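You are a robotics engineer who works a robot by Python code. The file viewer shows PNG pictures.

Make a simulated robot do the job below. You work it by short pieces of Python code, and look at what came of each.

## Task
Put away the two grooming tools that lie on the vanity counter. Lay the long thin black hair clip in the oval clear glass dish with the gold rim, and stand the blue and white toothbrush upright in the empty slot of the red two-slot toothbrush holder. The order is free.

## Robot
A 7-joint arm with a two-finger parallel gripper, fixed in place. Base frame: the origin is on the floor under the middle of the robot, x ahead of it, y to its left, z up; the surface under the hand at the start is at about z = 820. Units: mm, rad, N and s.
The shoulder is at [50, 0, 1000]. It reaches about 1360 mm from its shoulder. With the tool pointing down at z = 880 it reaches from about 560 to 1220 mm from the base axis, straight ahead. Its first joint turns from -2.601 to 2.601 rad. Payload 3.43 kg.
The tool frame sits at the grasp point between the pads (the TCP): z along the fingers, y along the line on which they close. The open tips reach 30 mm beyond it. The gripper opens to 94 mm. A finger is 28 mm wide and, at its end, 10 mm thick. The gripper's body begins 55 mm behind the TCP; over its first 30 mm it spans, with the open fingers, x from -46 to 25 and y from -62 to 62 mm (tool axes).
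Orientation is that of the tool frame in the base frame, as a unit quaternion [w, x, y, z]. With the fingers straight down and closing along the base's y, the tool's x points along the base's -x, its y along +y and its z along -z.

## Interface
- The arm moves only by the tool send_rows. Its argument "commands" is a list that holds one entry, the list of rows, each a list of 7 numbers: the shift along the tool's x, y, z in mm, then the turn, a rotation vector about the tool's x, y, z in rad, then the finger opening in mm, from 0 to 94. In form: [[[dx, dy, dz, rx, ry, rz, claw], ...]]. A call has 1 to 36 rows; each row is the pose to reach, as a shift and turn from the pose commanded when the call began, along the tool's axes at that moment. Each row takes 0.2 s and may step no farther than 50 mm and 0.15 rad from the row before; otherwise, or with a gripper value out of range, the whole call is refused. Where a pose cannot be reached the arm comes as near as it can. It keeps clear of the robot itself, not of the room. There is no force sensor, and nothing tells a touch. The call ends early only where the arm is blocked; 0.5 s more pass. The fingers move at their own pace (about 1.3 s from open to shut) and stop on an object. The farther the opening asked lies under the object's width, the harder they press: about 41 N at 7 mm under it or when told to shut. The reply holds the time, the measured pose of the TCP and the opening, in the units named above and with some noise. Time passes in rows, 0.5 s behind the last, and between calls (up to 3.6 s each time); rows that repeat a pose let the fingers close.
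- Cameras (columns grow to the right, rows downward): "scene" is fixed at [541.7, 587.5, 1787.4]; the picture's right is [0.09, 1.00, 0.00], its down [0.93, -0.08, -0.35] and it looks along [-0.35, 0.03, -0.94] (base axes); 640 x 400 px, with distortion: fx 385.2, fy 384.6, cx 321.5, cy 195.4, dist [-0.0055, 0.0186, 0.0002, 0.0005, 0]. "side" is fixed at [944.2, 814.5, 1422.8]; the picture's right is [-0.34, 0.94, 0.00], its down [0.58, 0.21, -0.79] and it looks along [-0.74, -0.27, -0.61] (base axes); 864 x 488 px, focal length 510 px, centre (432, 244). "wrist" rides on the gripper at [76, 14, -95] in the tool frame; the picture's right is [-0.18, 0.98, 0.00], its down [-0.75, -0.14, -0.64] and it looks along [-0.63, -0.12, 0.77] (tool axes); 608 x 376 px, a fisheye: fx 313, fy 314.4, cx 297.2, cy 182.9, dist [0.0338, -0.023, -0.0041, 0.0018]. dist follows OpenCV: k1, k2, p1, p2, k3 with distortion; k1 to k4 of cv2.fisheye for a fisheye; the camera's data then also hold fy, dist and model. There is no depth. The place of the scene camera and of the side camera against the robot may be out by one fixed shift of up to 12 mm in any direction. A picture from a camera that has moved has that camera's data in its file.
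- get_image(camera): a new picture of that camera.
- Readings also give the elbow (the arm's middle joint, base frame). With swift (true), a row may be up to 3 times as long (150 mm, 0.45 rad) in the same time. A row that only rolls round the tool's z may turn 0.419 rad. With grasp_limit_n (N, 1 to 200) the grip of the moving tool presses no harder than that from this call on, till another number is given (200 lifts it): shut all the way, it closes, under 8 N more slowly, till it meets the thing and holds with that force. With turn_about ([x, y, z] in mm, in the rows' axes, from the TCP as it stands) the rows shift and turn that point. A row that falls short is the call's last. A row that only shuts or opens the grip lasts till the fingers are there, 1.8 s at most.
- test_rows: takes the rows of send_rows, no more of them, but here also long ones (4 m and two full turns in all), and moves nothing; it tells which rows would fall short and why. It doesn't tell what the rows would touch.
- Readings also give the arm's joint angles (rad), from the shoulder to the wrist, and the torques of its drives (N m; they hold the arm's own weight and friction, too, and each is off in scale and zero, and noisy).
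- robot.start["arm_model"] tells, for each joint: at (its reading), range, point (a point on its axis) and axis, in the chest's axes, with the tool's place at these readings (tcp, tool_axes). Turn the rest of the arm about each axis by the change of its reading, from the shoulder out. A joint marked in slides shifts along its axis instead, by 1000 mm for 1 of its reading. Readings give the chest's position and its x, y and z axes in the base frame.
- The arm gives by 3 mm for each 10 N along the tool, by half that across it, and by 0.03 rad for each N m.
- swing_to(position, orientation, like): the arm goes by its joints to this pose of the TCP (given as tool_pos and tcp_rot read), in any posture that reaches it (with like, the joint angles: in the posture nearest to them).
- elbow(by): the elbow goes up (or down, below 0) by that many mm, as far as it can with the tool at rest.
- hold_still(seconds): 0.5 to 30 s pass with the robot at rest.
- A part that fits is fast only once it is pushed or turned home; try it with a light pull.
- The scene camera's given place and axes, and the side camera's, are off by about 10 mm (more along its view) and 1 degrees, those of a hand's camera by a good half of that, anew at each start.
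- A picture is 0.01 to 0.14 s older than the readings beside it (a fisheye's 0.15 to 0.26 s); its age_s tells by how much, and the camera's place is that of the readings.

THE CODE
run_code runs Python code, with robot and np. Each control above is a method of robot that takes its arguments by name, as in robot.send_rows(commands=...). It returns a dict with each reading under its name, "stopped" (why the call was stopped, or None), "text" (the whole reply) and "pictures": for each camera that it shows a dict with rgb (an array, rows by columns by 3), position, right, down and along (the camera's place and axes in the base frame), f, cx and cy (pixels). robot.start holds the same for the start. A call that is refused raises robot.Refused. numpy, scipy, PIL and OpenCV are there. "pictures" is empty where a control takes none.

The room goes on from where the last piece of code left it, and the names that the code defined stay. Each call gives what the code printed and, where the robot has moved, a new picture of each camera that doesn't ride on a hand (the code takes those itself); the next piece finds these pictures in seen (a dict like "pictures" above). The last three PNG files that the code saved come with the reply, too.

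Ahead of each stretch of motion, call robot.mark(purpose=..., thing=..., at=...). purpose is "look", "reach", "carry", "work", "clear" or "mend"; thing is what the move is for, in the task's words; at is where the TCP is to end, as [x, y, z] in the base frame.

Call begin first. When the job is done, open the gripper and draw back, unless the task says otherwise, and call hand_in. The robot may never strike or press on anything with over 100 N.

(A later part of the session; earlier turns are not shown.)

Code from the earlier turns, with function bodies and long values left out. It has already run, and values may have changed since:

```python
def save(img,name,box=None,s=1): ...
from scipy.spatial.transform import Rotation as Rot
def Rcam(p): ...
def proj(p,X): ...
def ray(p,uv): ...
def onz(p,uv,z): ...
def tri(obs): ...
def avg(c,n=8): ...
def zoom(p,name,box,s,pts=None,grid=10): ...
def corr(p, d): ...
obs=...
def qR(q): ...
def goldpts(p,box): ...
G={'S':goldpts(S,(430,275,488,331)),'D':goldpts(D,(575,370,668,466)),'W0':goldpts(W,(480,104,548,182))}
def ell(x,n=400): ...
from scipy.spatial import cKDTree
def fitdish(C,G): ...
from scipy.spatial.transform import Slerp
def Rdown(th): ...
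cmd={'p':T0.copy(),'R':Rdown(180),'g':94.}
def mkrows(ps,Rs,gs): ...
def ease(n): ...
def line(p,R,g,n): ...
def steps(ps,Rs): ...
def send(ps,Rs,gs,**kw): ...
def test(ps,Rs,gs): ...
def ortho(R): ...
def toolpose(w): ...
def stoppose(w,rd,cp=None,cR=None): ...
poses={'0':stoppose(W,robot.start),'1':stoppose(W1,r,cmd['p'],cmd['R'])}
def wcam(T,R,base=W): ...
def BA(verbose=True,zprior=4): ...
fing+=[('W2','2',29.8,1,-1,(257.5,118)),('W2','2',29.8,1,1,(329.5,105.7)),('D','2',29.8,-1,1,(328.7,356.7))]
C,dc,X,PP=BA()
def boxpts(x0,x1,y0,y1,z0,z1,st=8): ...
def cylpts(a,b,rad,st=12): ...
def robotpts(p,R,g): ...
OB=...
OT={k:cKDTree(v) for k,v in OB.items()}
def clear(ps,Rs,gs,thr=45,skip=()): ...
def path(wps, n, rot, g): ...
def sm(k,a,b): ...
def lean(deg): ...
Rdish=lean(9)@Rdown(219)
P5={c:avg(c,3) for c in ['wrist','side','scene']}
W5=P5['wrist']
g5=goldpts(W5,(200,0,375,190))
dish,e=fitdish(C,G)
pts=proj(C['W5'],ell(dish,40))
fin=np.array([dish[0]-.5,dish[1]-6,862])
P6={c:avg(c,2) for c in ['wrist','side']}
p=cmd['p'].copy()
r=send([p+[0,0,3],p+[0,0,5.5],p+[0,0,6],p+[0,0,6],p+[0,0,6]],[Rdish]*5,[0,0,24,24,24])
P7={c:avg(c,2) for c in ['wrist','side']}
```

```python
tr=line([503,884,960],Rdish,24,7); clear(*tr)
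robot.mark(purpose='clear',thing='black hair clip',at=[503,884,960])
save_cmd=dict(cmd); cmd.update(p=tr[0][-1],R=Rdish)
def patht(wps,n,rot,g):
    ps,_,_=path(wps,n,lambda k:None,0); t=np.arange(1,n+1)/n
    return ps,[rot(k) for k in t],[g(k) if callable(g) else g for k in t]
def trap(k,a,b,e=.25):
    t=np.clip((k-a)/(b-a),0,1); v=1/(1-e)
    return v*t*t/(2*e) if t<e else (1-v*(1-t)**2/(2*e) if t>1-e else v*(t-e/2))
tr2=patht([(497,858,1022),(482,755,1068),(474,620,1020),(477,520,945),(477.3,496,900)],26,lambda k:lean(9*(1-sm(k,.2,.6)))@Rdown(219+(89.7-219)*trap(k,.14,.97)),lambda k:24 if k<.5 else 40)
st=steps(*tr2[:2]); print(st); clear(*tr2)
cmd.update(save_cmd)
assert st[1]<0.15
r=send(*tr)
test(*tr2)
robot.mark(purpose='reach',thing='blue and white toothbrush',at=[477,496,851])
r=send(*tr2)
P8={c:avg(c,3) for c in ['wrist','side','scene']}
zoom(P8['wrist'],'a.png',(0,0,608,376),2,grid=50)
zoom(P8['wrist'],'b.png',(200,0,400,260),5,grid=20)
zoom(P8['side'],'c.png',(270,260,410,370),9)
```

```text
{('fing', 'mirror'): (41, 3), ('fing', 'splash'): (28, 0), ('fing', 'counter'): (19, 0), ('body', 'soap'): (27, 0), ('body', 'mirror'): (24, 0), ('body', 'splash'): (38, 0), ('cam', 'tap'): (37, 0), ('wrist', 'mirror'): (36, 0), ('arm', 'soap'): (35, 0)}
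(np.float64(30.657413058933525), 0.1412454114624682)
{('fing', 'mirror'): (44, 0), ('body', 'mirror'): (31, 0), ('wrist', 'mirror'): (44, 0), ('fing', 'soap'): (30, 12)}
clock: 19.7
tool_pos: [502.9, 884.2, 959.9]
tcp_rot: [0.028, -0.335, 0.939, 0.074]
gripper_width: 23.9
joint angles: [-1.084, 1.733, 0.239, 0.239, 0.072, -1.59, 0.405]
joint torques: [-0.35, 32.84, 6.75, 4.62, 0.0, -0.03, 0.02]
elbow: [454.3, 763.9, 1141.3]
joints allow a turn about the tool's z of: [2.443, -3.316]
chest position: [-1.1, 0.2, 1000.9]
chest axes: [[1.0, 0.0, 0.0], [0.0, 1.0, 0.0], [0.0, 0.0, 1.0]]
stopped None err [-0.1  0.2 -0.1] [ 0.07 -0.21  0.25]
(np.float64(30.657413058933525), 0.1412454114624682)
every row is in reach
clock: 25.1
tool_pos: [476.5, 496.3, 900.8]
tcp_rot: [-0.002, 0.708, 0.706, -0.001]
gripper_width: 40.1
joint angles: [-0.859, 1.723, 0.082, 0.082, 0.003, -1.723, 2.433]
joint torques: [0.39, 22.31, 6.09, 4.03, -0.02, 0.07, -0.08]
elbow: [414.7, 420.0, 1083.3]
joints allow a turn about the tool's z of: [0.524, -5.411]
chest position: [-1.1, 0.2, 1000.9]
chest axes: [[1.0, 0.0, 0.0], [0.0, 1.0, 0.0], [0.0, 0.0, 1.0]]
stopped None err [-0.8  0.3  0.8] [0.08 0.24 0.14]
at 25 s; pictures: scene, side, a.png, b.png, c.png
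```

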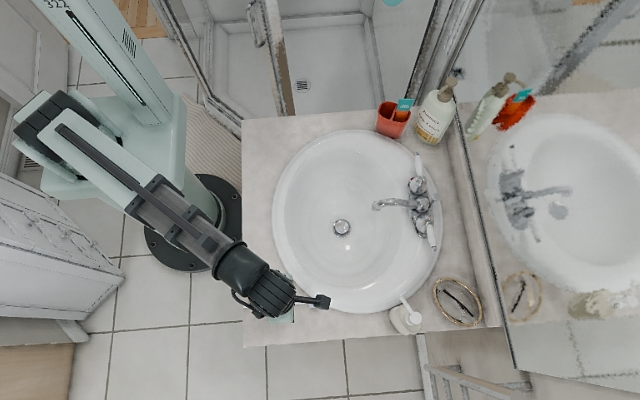

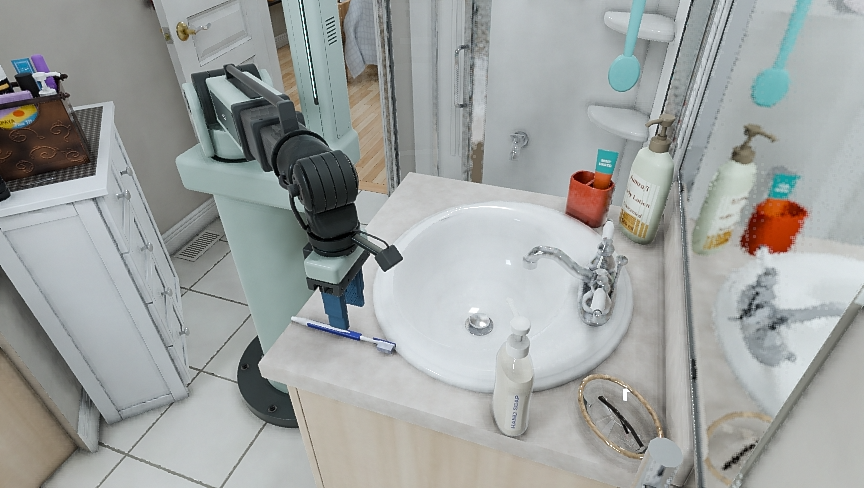

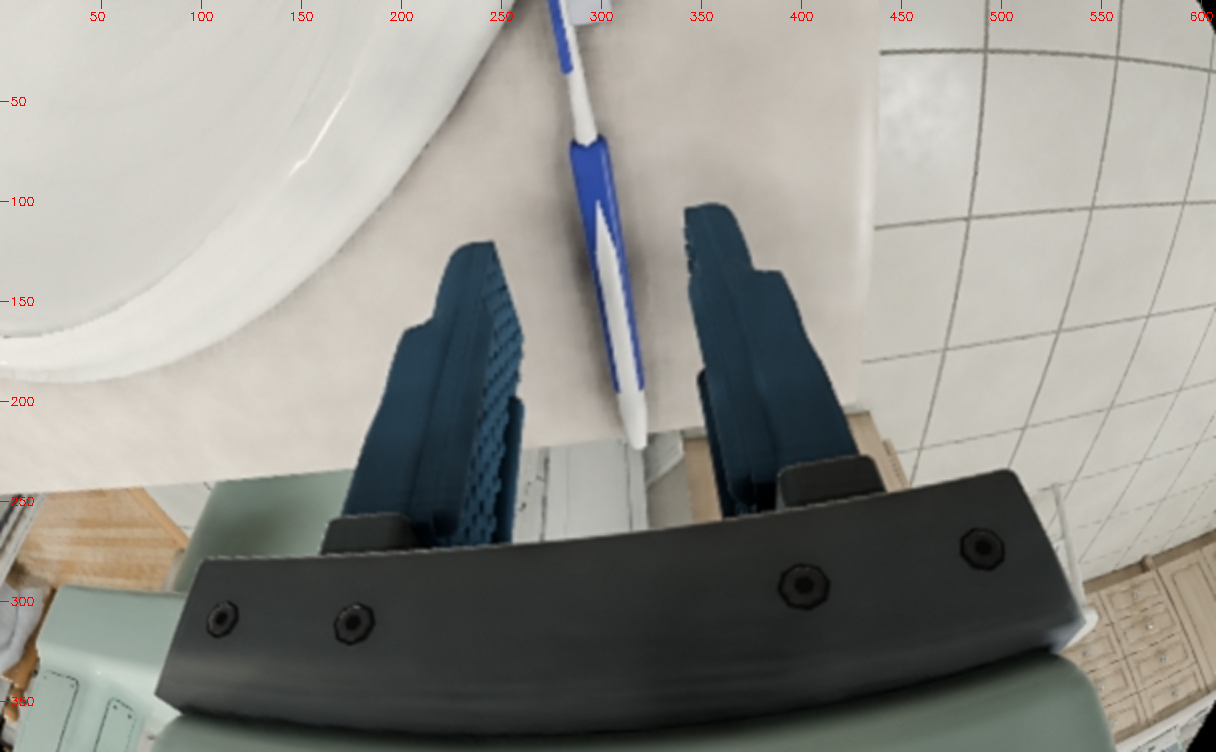

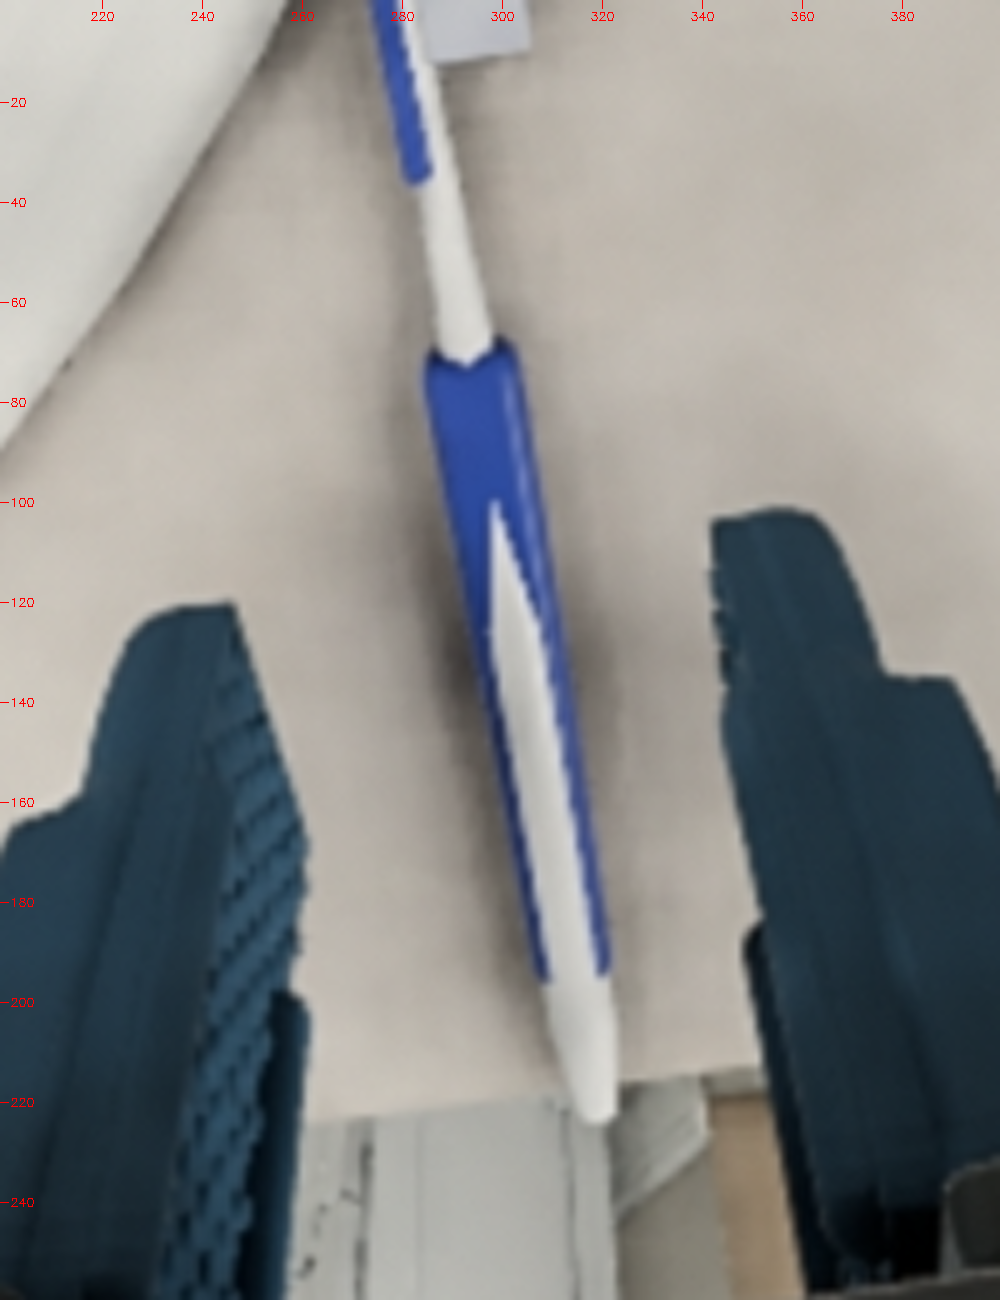

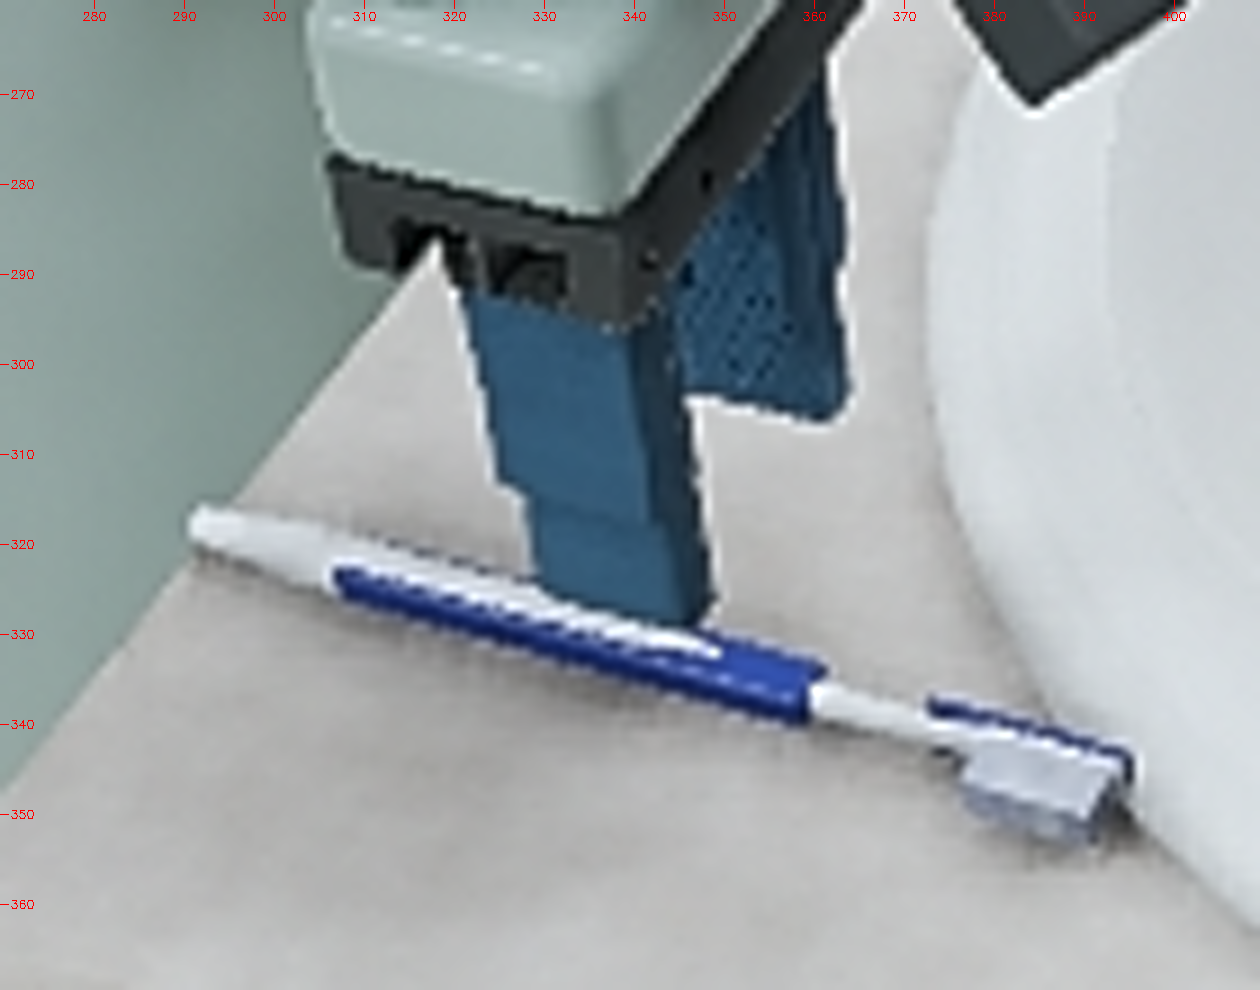

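```python
W8=P8['wrist']; poses['8']=stoppose(W8,r,cmd['p'],cmd['R'])
obs['tbend']['W8']=(319.2,223); obs['blue_end']['W8']=(293,70.5); obs['whitetip']['W8']=(298.5,99.5); obs['headb']['W8']=(284.5,35.5); obs['bluestart']['W8']=(320,194.5)
fing+=[('W8','8',40,1,-1,(246.3,120.2)),('W8','8',40,1,1,(341.5,103.2)),('D','8',40,1,-1,(362.3,306.7))]
C,dc,X,PP=BA()
for uv in [(284.3,75),(303.3,74),(291.5,110),(309,110),(300,150),(315.7,150),(319,223)]: print(onz(C['W8'],uv,826).round(1))
def Rside(yaw,b=0):
    t=np.radians(yaw); b=np.radians(b); h=np.array([np.cos(t),np.sin(t),0]); z=h*np.cos(b)-np.array([0,0,1])*np.sin(b); x=h*np.sin(b)+np.array([0,0,1])*np.cos(b); return np.c_[x,np.cross(z,x),z]
def ik(p,R):
    w=np.array(p)-200*R[:,2]; d=w-[50,0,1000]; L=np.linalg.norm(d); d/=L
    az=np.arctan2(d[1],d[0]); l=np.array([-np.sin(az),np.cos(az),0]); dn=np.cross(l,d)
    z=R[:,2]; b=np.arccos(d@z); e=z-d*(d@z); e/=np.linalg.norm(e); q5=np.arctan2(np.cross(dn,e)@d,dn@e)
    x0=e*np.cos(b)-d*np.sin(b); q7=np.arctan2(np.cross(x0,R[:,0])@z,x0@R[:,0])
    return np.array([-az,np.pi/2+np.arcsin(d[2]),(L-500)/2000,q5,-b,q7])
print(ik(cmd['p'],cmd['R']).round(3))
for yaw in (105,115,125,135):
    R=Rside(yaw); 
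    for z in (1040,933):
        p=np.array([14,785,z])-24*R[:,2]; print(yaw,z,ik(p,R).round(2)); clear([p],[R],[30])
```

```text
[[477.8, 496.8, 900.6], [476.5, 496.3, 900.8], [477.3, 496.0, 900.0]]
cost 43.38437510081417
S [ 0.4 16.2 -0.1] [0.77 1.05 0.49]
D [-11.    6.8   4.2] [-0.64  0.24 -0.54]
W [-2.6 -1.7  3.7] [ 0.47 -0.8  -0.19]
[ 138.818 -353.111  331.643    0.006    0.211  214.701   48.337    1.066   13.705   29.904  819.268] [2.7  2.65 0.89 0.   1.81 1.45 4.22 0.16 0.14 0.5  1.17]
{'0': array([ 351.8,  637.3, 1039.4]), '1': array([542.4, 476.3, 900.3]), '2': array([544.4, 474. , 850.6]), '5': array([503.5, 887.3, 912.5]), '8': array([477.4, 496.5, 900.3])}
tbend [475.8 388.1 824.9] [0.8 1.2 1.3]
blue_end [477.7 513.6 828.5] [0.7 0.8 1.4]
head [477.9 571.9 830.7] [0.9 0.9 1.4]
headb [477.3 534.3 830.3] [0.6 0.7 1.4]
clipA [557.  433.8 822.4] [0.6 0.6 1.3]
clipB [533.5 514.7 824.3] [0.6 0.7 1. ]
clipC [542.9 492.3 821.8] [0.6 0.7 1.1]
corner [566.6 387.1 818.2] [1.3 1.5 2. ]
farcorner [-42.3 387.4 819.5] [3.2 2.1 2.3]
tubeL [ 27.7 801.7 977.9] [3.7 2.  2.9]
tubeR [ 31.8 838.9 978.1] [3.7 2.1 2.9]
div [ 41.4 792.3 905. ] [3.7 1.9 3.1]
lotion [  48.9  901.9 1062.7] [3.6 2.3 2.5]
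soap [537. 759. 997.] [1.4 1.1 1.8]
soapn [496.  735.6 990.9] [1.4 1.1 1.8]
tapR [389.  847.2 898.8] [1.1 1.4 1.4]
knob [262.9 871.2 909.7] [2.5 1.7 2.6]
mirrorc [649.2 968.1 904.8] [1.9 2.3 2.5]
cab [ 241.1 -320.     2.3] [3.8 6.1 8.3]
whitetip [477.6 495.7 829.8] [0.6 0.7 1.1]
bluestart [480.6 419.5 825.8] [0.8 0.7 1.3]
[(('g', 'S', 2, 3), array([-2.4, -0.1])), (('g', 'W0', 3, -1), array([2.2, 0.8])), (('b', 'S'), array([-0.2,  2.2])), (('b', 'D'), array([ 1.9, -0.6]))]
[472.6 511.  826. ]
[483.  509.6 826. ]
[472.3 488.7 826. ]
[482.4 486.8 826. ]
[472.3 459.7 826. ]
[482.1 457.9 826. ]
[475.  389.3 826. ]
[-0.86   1.722  0.081  0.    -1.722  2.436]
105 1040 [-1.53  1.64  0.04  1.35 -0.31  1.8 ]
{}
105 933 [-1.53  1.45  0.04  1.93 -0.32  1.19]
{('fing', 'tube'): (3, 0), ('fing', 'holder'): (13, 0), ('wrist', 'counter'): (44, 0)}
115 1040 [-1.47  1.64  0.04  1.46 -0.54  1.7 ]
{}
115 933 [-1.47  1.46  0.04  1.76 -0.55  1.35]
{('fing', 'tube'): (1, 0), ('fing', 'holder'): (13, 0), ('body', 'holder'): (41, 0)}
125 1040 [-1.42  1.64  0.05  1.5  -0.77  1.67]
{}
125 933 [-1.42  1.46  0.06  1.68 -0.77  1.41]
{('fing', 'tube'): (2, 0), ('fing', 'holder'): (13, 0), ('body', 'holder'): (37, 0)}
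135 1040 [-1.38  1.63  0.07  1.53 -0.98  1.65]
{}
135 933 [-1.38  1.47  0.07  1.64 -0.98  1.44]
{('fing', 'tube'): (1, 0), ('fing', 'holder'): (13, 0), ('body', 'holder'): (34, 0)}
at 25 s; pictures: none, as the robot has not moved
```

```python
r=send(*line([477.5,495.5,850.7],Rdown(89.3),28,7))
r=send([cmd['p']],[cmd['R']],[0],grasp_limit_n=28)
P9={c:avg(c,3) for c in ['wrist','side']}
zoom(P9['wrist'],'b.png',(200,0,400,280),4,grid=20)
zoom(P9['side'],'c.png',(270,280,410,370),9)
# check of the wrist's size against an earlier picture
T5,R5=poses['5']; w=T5-200*R5[:,2]; d=w-[50,0,1000]; d/=np.linalg.norm(d); ax=np.cross(d,R5[:,2]); ax/=np.linalg.norm(ax)
x,e=tri([(C['S'],(484,315.5)),(C['D'],(608,262))]); print('connector',((x-w)@ax).round(1),(x-w).round(),e)
print('spout',tri([(C['S'],(376,205)),(C['D'],(529.5,262))]),tri([(C['S'],(391,200)),(C['D'],(543,248))]))
for uv in [(272,212),(283,158),(300,143),(320,134),(352,129),(282,263),(300,286),(350,313)]: print(onz(C['S'],uv,824).round())
```

```text
clock: 26.8
tool_pos: [478.2, 495.5, 851.1]
tcp_rot: [-0.002, 0.711, 0.703, 0.0]
gripper_width: 27.6
joint angles: [-0.857, 1.648, 0.079, 0.079, 0.003, -1.649, 2.44]
joint torques: [-0.03, 22.7, 2.63, 1.83, -0.02, -0.01, -0.01]
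elbow: [413.9, 421.6, 1044.2]
joints allow a turn about the tool's z of: [0.524, -5.411]
chest position: [-1.1, 0.2, 1000.9]
chest axes: [[1.0, 0.0, 0.0], [0.0, 1.0, 0.0], [0.0, 0.0, 1.0]]
stopped None err [0.7 0.  0.4] [0.16 0.16 0.05]
clock: 29.0
tool_pos: [478.1, 495.5, 851.2]
tcp_rot: [-0.002, 0.711, 0.703, 0.0]
gripper_width: 8.9
joint angles: [-0.859, 1.649, 0.079, 0.079, 0.003, -1.649, 2.44]
joint torques: [0.17, 21.96, 3.53, 2.06, -0.01, -0.05, 0.02]
elbow: [413.9, 421.6, 1044.2]
joints allow a turn about the tool's z of: [0.524, -5.411]
chest position: [-1.1, 0.2, 1000.9]
chest axes: [[1.0, 0.0, 0.0], [0.0, 1.0, 0.0], [0.0, 0.0, 1.0]]
stopped None err [0.6 0.  0.5] [0.16 0.16 0.05]
connector -46.3 [ 44. -17.   6.] [array([-3.9,  1.2]), array([ 7.2, -1.5])]
spout (array([260.08901809, 731.46067388, 864.82939118]), [array([-0.4,  0.2]), array([ 0.7, -0.1])]) (array([266.33343433, 756.27231724, 907.22909796]), [array([-2.7,  1.3]), array([ 4.4, -0.9])])
[244. 467. 824.]
[ 91. 502. 824.]
[ 48. 551. 824.]
[ 25. 608. 824.]
[ 16. 700. 824.]
[380. 487. 824.]
[439. 529. 824.]
[511. 644. 824.]
at 29 s; pictures: scene, side, b.png, c.png
```

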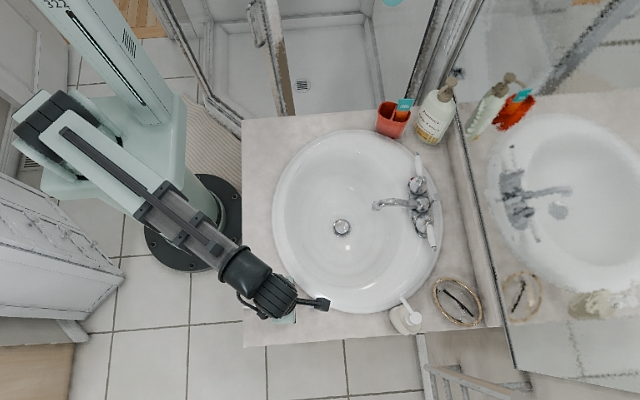

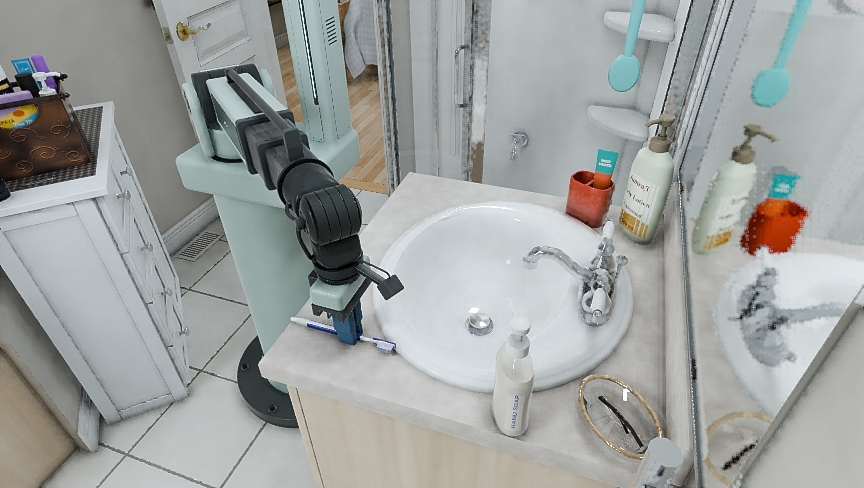

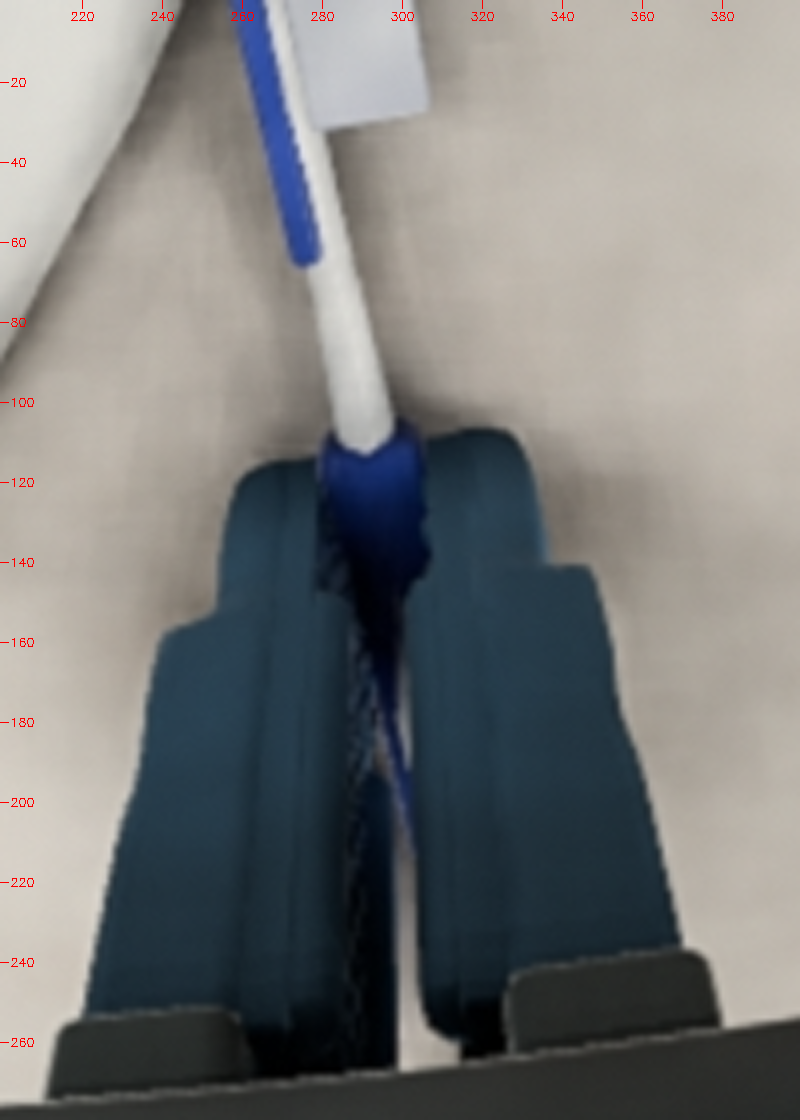

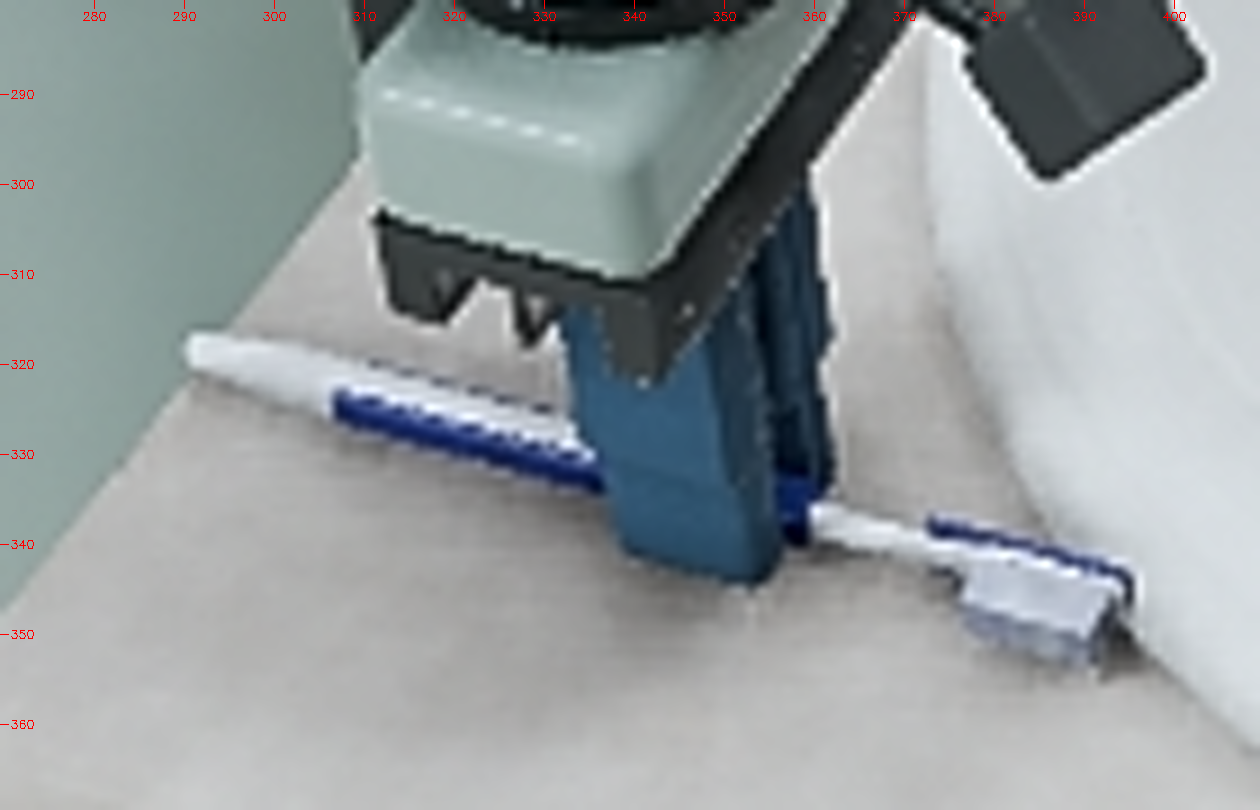

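```python
tipT=np.array([-107.5,-.7,26.5]); headT=np.array([76.5,0,22.])
def leanto(az,deg):
    a=np.radians(az); return Rot.from_rotvec(np.radians(deg)*np.array([-np.sin(a),np.cos(a),0])).as_matrix()
_rp=robotpts
def robotpts(p,R,g):
    o=_rp(p,R,g)
    w=p-200*R[:,2]; d=w-[50,0,1000]; d/=np.linalg.norm(d); ax=np.cross(d,R[:,2]); ax/=np.linalg.norm(ax)
    o['conn']=cylpts(w-70*ax,w+70*ax,14)
    if HOLD: o['brush']=cylpts(p+R@tipT,p+R@headT,5)
    return o
HOLD=True
t=np.linspace(0,2*np.pi,160)
OB['sink']=np.vstack([np.c_[265+k*250*np.cos(t),680+k*218*np.sin(t),np.full(160,842)] for k in (.8,.85,.9,.95)]); OT['sink']=cKDTree(OB['sink'])
Rf=leanto(232,5)@Rside(126)
ax=Rf@(headT-tipT); ax/=np.linalg.norm(ax); print('brush axis',ax.round(3),np.degrees(np.arccos(ax[2])),np.degrees(np.arctan2(ax[1],ax[0])))
slot=np.array([12,785.])
ph=np.r_[slot,930]-Rf@tipT; pf=np.r_[slot,825]-Rf@tipT; print(ph.round(),pf.round(),ik(ph,Rf).round(2),ik(pf,Rf).round(2))
clear([pf],[Rf],[24])
sl=Slerp([0,1],Rot.from_matrix([cmd['R'],Rf])); print(Rot.from_matrix(cmd['R'].T@Rf).magnitude())
tr3=patht([(474,497,905),(400,555,1005),(240,660,1062),(90,735,1068),tuple(ph)],28,lambda k:sl(trap(k,.17,.92)).as_matrix(),0)
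for p,R in zip(*tr3[:2]): print(p.round(),(p+R@tipT).round(),ik(p,R).round(2))
test(*tr3); clear(*tr3)
```

```text
brush axis [-0.036 -0.086  0.996] 5.3639456260604685 -112.7744041856407
[  22.  757. 1037.] [ 22. 757. 932.] [-1.42  1.62  0.05  1.55 -0.78  1.54] [-1.42  1.45  0.05  1.73 -0.79  1.29]
{('fing', 'tube'): (4, 0), ('fing', 'holder'): (10, 0), ('body', 'holder'): (40, 0), ('body', 'sink'): (38, 0), ('wrist', 'counter'): (42, 0), ('wrist', 'sink'): (30, 0), ('arm', 'sink'): (45, 0), ('conn', 'counter'): (37, 0), ('conn', 'sink'): (22, 0), ('brush', 'tube'): (17, 0), ('brush', 'holder'): (0, 0), ('brush', 'counter'): (6, 0), ('brush', 'sink'): (37, 0)}
1.7182270625810034
[478. 495. 853.] [475. 388. 826.] [-0.86  1.65  0.08  0.   -1.65  2.44]
[477. 495. 859.] [475. 388. 832.] [-0.86  1.66  0.08  0.   -1.66  2.44]
[477. 495. 869.] [475. 388. 842.] [-0.86  1.68  0.08 -0.   -1.68  2.44]
[477. 495. 883.] [475. 388. 856.] [-0.86  1.7   0.08  0.   -1.7   2.44]
[475. 496. 900.] [473. 389. 873.] [-0.86  1.72  0.08  0.   -1.72  2.45]
[470. 500. 919.] [469. 393. 891.] [-0.87  1.75  0.08  0.01 -1.74  2.45]
[461. 507. 939.] [461. 401. 908.] [-0.88  1.78  0.08  0.04 -1.75  2.45]
[448. 518. 960.] [449. 413. 923.] [-0.89  1.81  0.08  0.09 -1.75  2.45]
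[430. 532. 980.] [433. 430. 936.] [-0.91  1.84  0.08  0.15 -1.74  2.46]
[408. 549. 999.] [413. 452. 946.] [-0.93  1.87  0.08  0.22 -1.71  2.46]
[ 384.  567. 1015.] [391. 476. 952.] [-0.95  1.89  0.07  0.3  -1.66  2.46]
[ 358.  585. 1029.] [366. 501. 957.] [-0.97  1.9   0.07  0.38 -1.61  2.46]
[ 330.  604. 1039.] [339. 528. 959.] [-1.    1.91  0.07  0.46 -1.54  2.45]
[ 302.  623. 1048.] [311. 555. 961.] [-1.04  1.9   0.06  0.53 -1.47  2.44]
[ 272.  641. 1055.] [281. 583. 961.] [-1.07  1.9   0.06  0.6  -1.39  2.41]
[ 242.  659. 1062.] [250. 611. 962.] [-1.11  1.89  0.05  0.67 -1.3   2.38]
[ 212.  676. 1068.] [218. 638. 964.] [-1.15  1.87  0.05  0.75 -1.21  2.34]
[ 182.  692. 1073.] [187. 665. 965.] [-1.19  1.85  0.05  0.83 -1.13  2.28]
[ 154.  707. 1075.] [157. 691. 966.] [-1.23  1.82  0.05  0.93 -1.04  2.19]
[ 128.  719. 1075.] [128. 714. 964.] [-1.27  1.79  0.05  1.04 -0.97  2.09]
[ 104.  730. 1071.] [101. 735. 961.] [-1.3   1.75  0.05  1.17 -0.91  1.95]
[  83.  738. 1066.] [ 77. 752. 956.] [-1.33  1.72  0.05  1.3  -0.86  1.82]
[  65.  744. 1058.] [ 57. 765. 950.] [-1.35  1.68  0.05  1.4  -0.84  1.71]
[  50.  749. 1051.] [ 40. 774. 944.] [-1.38  1.66  0.05  1.48 -0.82  1.62]
[  38.  752. 1045.] [ 28. 780. 938.] [-1.39  1.64  0.05  1.53 -0.8   1.57]
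[  29.  755. 1040.] [ 19. 783. 934.] [-1.41  1.63  0.05  1.55 -0.79  1.55]
[  24.  756. 1037.] [ 14. 784. 931.] [-1.42  1.63  0.05  1.55 -0.78  1.54]
[  22.  757. 1037.] [ 12. 785. 930.] [-1.42  1.62  0.05  1.55 -0.78  1.54]
(np.float64(35.67490779025549), 0.1090937817511754)
every row is in reach
{('fing', 'counter'): (4, 0), ('fing', 'sink'): (37, 0), ('brush', 'counter'): (3, 0), ('brush', 'sink'): (7, 1), ('brush', 'tube'): (10, 27), ('brush', 'holder'): (24, 27)}
at 29 s; pictures: scene, side
```

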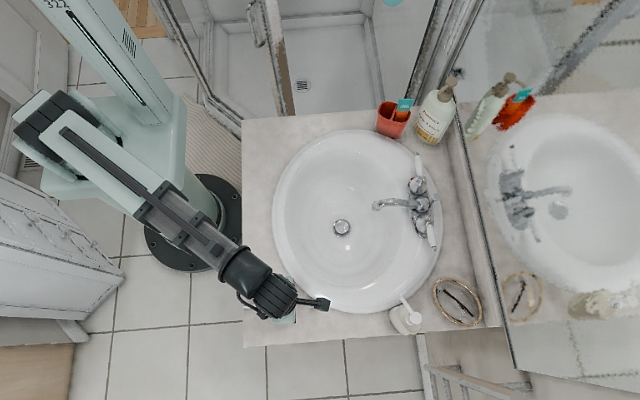

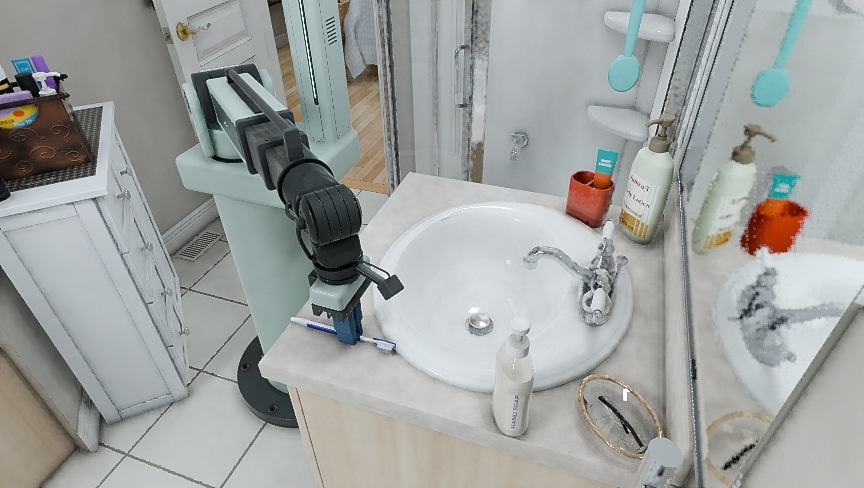

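```python
ph=np.array([11,783,930])-Rf@tipT
tr3=patht([(475,496,905),(400,550,1005),(240,648,1060),(85,718,1066),tuple(ph)],26,lambda k:sl(trap(k,.17,.92)).as_matrix(),0)
test(*tr3); clear(*tr3)
robot.mark(purpose='carry',thing='blue and white toothbrush',at=[21,756,933])
r=send(*tr3)
P10={c:avg(c,4) for c in ['wrist','side','scene']}
T=np.array(r['tool_pos']); R=qR(r['tcp_rot'])
pts=[T+R@tipT,T+R@headT]+[T+R@[sx*13.7,sy*5.5,30] for sx in(-1,1) for sy in (-1,1)]
zoom(P10['wrist'],'a.png',(0,0,608,376),2,grid=50)
zoom(P10['side'],'b.png',(520,50,680,240),7,pts=proj(C['D'],pts))
zoom(P10['scene'],'c.png',(340,30,460,150),10,pts=proj(C['S'],pts))
```

```text
(np.float64(38.22026653747948), 0.11748561111664999)
every row is in reach
{('fing', 'counter'): (4, 0), ('fing', 'sink'): (37, 0), ('brush', 'counter'): (3, 0), ('brush', 'sink'): (7, 1), ('brush', 'tube'): (12, 25), ('brush', 'holder'): (24, 25)}
clock: 34.5
tool_pos: [21.5, 754.0, 1037.2]
tcp_rot: [-0.623, 0.291, 0.637, 0.349]
gripper_width: 8.9
joint angles: [-1.422, 1.625, 0.051, 0.051, 1.545, -0.78, 1.545]
joint torques: [0.25, 20.93, 2.33, 1.26, 0.74, 0.04, -0.06]
elbow: [124.6, 496.6, 1027.6]
joints allow a turn about the tool's z of: [1.396, -4.538]
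chest position: [-1.1, 0.2, 1000.9]
chest axes: [[1.0, 0.0, 0.0], [0.0, 1.0, 0.0], [0.0, 0.0, 1.0]]
stopped None err [ 0.1 -0.6  0.7] [-0.27 -0.07  0.13]
at 35 s; pictures: scene, side, a.png, b.png, c.png
```

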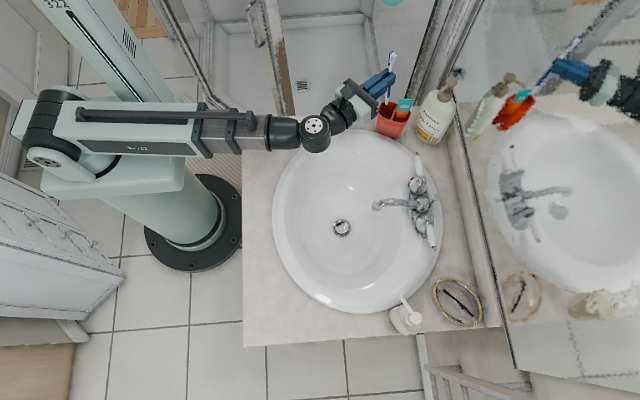

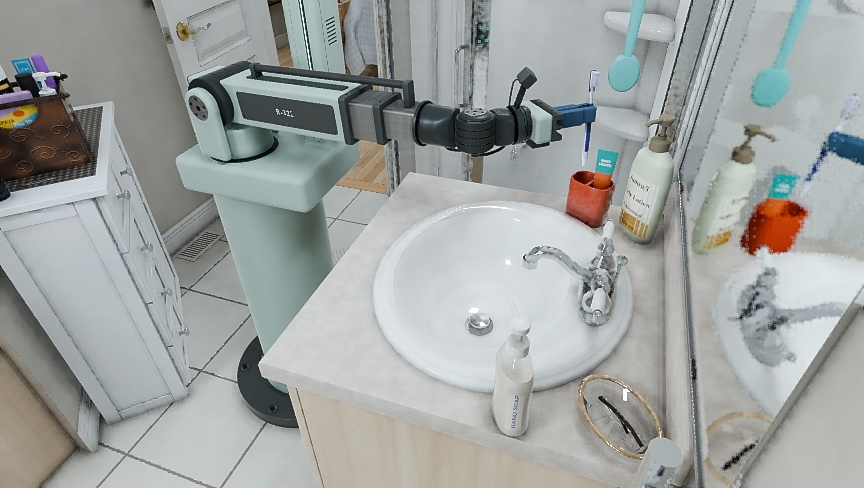

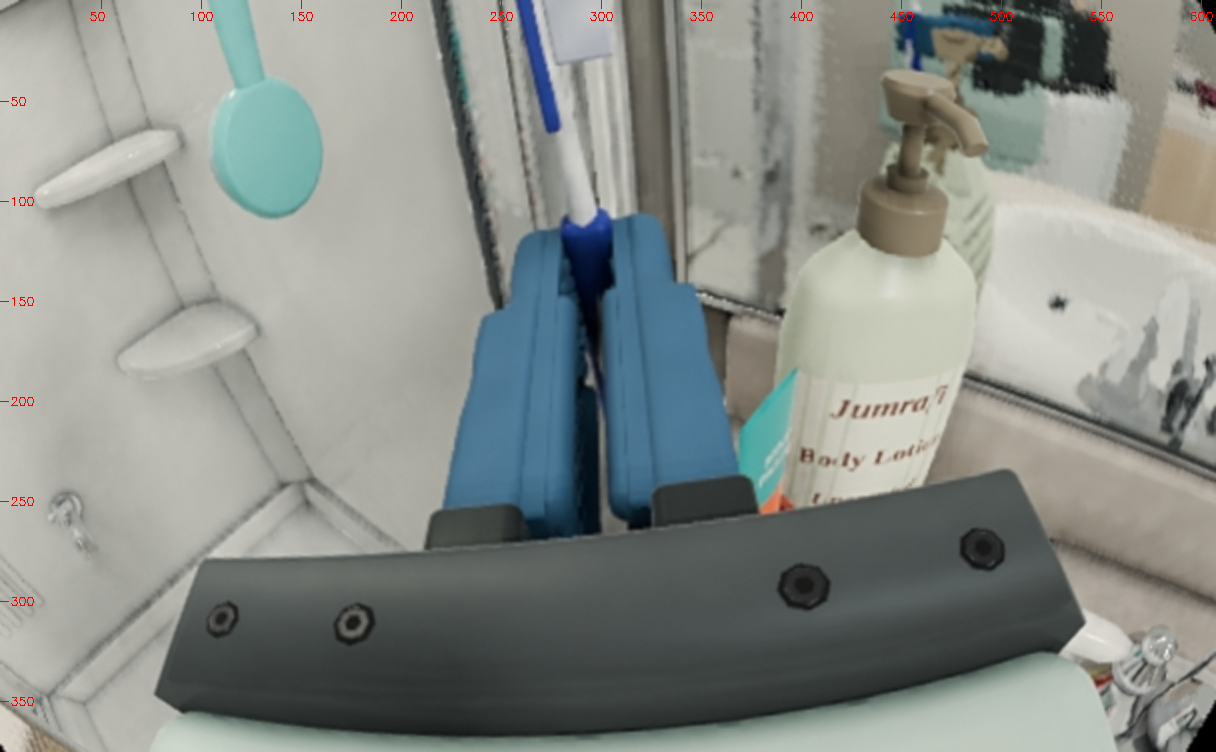

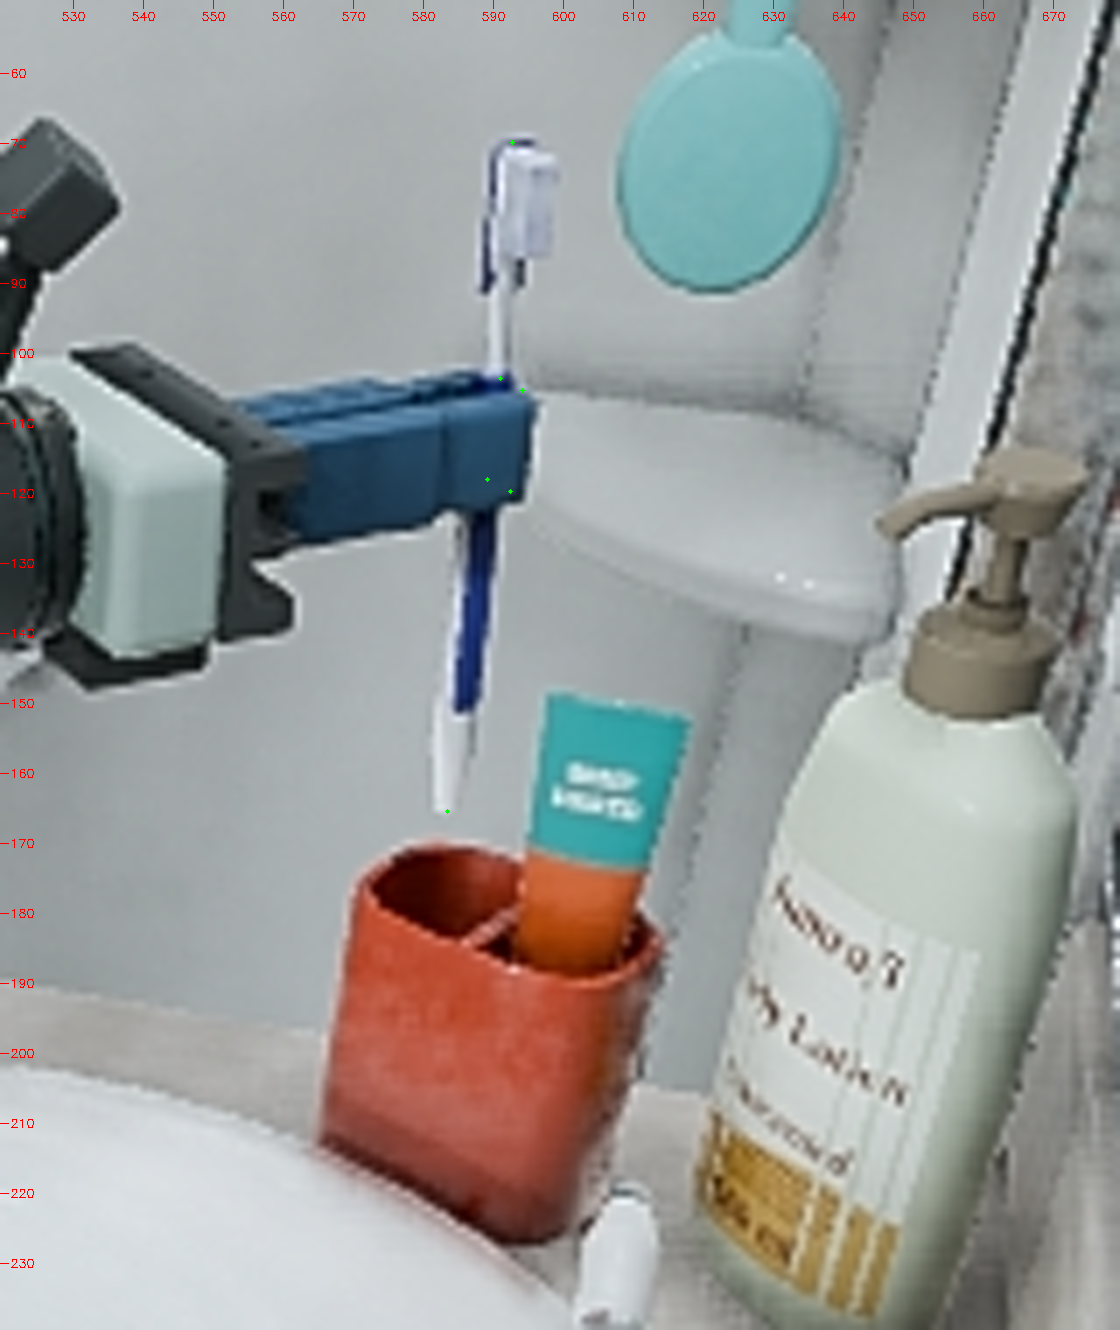

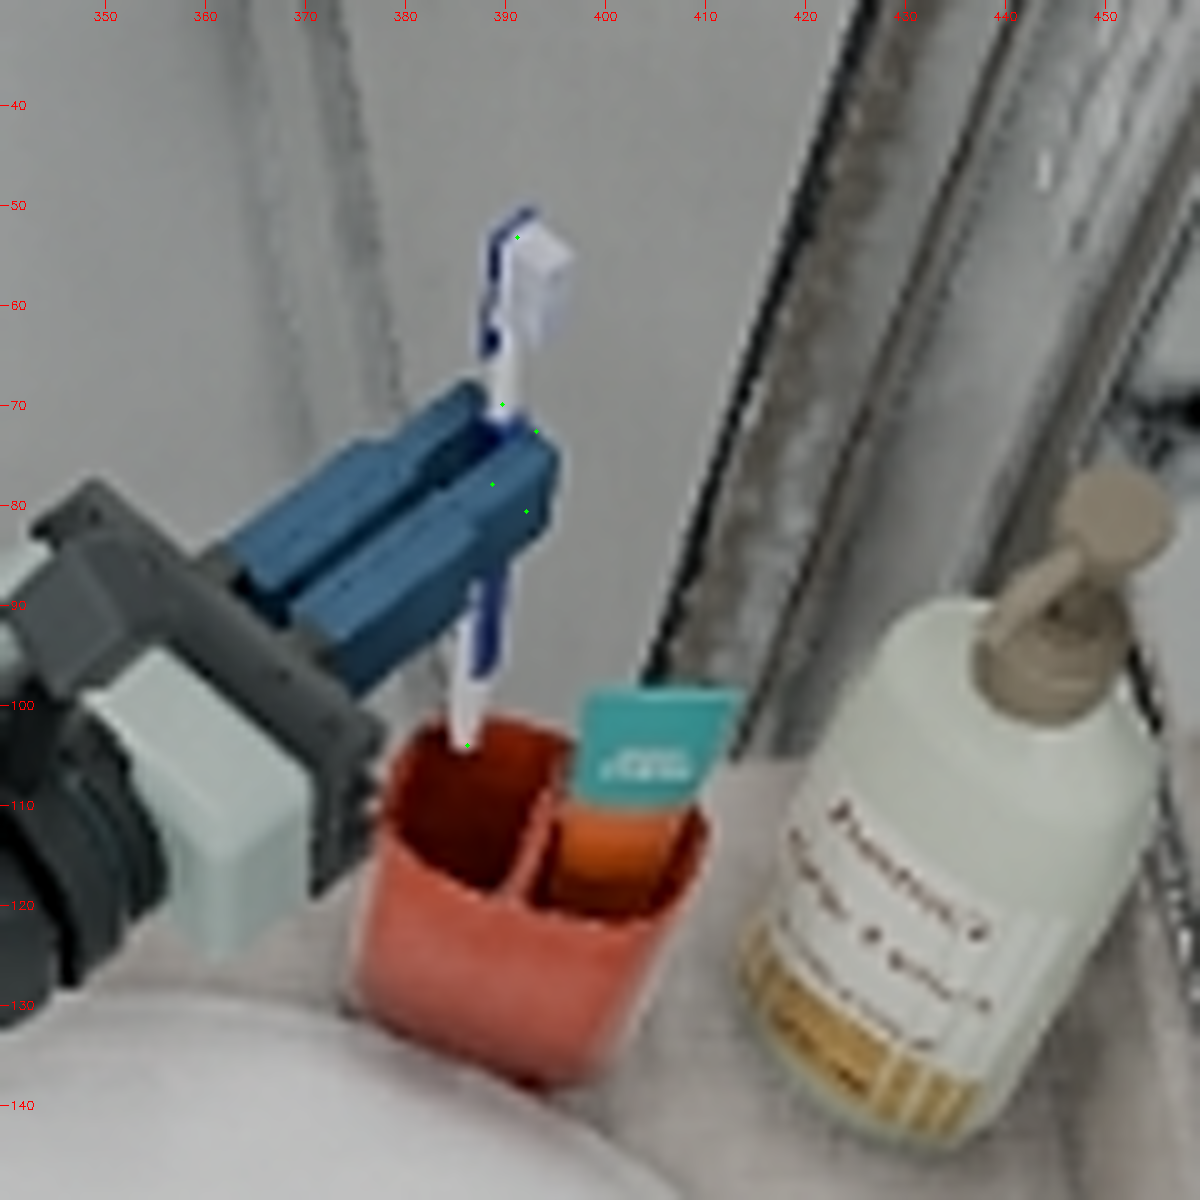

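```python
W10=P10['wrist']; poses['10']=stoppose(W10,r,cmd['p'],cmd['R'])
obs['tubeR']['W10']=(397,184.5); obs['tubeL']['W10']=(369.5,215.5); obs['lotion']['W10']=(458,38.5)
obs['tipnow']={'S':(386,104.3),'D':(583.3,165.5)}
fing+=[('D','10',8.9,1,1,(594,105.5)),('S','10',8.9,1,1,(392.8,72.3))]
C,dc,X,PP=BA(verbose=False)
for n in ['tubeL','tubeR','div','tipnow','lotion']: print(n,X[n].round(1))
print(PP['10'][0]+PP['10'][1]@tipT)
zr=X['div'][2]
inS=[(379.3,110),(381.3,105.3),(385.5,102),(390,102.3),(395,104.3),(394.3,108),(391.5,114),(389,118.3),(384,115.8),(380.5,113.3)]
inD=[(572.5,176.5),(575,173),(581,171.2),(587,172),(592.5,174),(592.5,178.7),(588,181.5),(584.3,183.7),(578,181.5),(574,179)]
a=np.array([onz(C['S'],u,zr) for u in inS]); b=np.array([onz(C['D'],u,zr) for u in inD]); print(a.round().tolist()); print(b.round().tolist())
import matplotlib; matplotlib.use('Agg'); import matplotlib.pyplot as plt
plt.figure(figsize=(8,8)); plt.plot(a[:,0],a[:,1],'r.-'); plt.plot(b[:,0],b[:,1],'m.-'); plt.plot([X['tubeL'][0],X['tubeR'][0]],[X['tubeL'][1],X['tubeR'][1]],'c-',lw=5)
pf=np.array([13,785,826])-Rf@tipT
for sy in (-1,1):
    q=np.array([pf+Rf@[0,sy*y,z] for y,z in [(12,-50),(12,30),(22,30),(22,10),(28,10),(28,-50)]]); plt.plot(q[:,0],q[:,1],'b')
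for k in (0,.44,.58,1): q=pf+Rf@(tipT*(1-k)+headT*k); plt.gca().add_patch(plt.Circle(q[:2],5,fill=False)); print(k,q.round())
plt.axis('equal'); plt.grid(); plt.savefig('a.png')
```

```text
[[20.9, 755.2, 1036.9], [21.5, 754.0, 1037.2], [21.4, 754.6, 1036.5]]
tubeL [ 30.7 802.3 979.9]
tubeR [ 33.5 838.9 978.3]
div [ 42.6 792.7 905.6]
tipnow [ 12.7 782.  931. ]
lotion [  49.2  902.3 1062.9]
[ 10.72064002 782.42034223 930.18283181]
[[12.0, 768.0, 906.0], [-1.0, 775.0, 906.0], [-11.0, 787.0, 906.0], [-9.0, 799.0, 906.0], [-1.0, 811.0, 906.0], [10.0, 808.0, 906.0], [27.0, 798.0, 906.0], [39.0, 790.0, 906.0], [31.0, 778.0, 906.0], [23.0, 769.0, 906.0]]
[[17.0, 766.0, 906.0], [1.0, 769.0, 906.0], [-11.0, 779.0, 906.0], [-11.0, 791.0, 906.0], [-6.0, 802.0, 906.0], [13.0, 804.0, 906.0], [27.0, 797.0, 906.0], [38.0, 791.0, 906.0], [33.0, 778.0, 906.0], [26.0, 770.0, 906.0]]
Traceback (most recent call last):
  File "code28", line 13, in <module>
    import matplotlib; matplotlib.use('Agg'); import matplotlib.pyplot as plt
    ^^^^^^^^^^^^^^^^^
ModuleNotFoundError: No module named 'matplotlib'
at 35 s; pictures: none, as the robot has not moved
```

```python
pf=np.array([12,785.5,827.5])-Rf@tipT; print(pf)
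r=send(*line(pf,Rf,0,12))
P11={c:avg(c,3) for c in ['side','scene','wrist']}
zoom(P11['wrist'],'a.png',(0,0,608,376),2,grid=50)
zoom(P11['side'],'b.png',(500,100,660,250),7)
zoom(P11['scene'],'c.png',(330,60,450,170),10)
```

```text
[ 22.38987566 757.10932097 934.01295615]
clock: 37.2
tool_pos: [22.5, 756.2, 933.7]
tcp_rot: [-0.623, 0.291, 0.637, 0.349]
gripper_width: 8.9
joint angles: [-1.421, 1.456, 0.052, 0.052, 1.714, -0.792, 1.307]
joint torques: [0.14, 21.57, -4.28, -2.63, 0.68, -0.33, -0.03]
elbow: [124.6, 495.8, 941.9]
joints allow a turn about the tool's z of: [1.571, -4.189]
chest position: [-1.1, 0.2, 1000.9]
chest axes: [[1.0, 0.0, 0.0], [0.0, 1.0, 0.0], [0.0, 0.0, 1.0]]
stopped None err [ 0.1 -0.9 -0.3] [-0.27 -0.07  0.13]
at 37 s; pictures: scene, side, a.png, b.png, c.png
```

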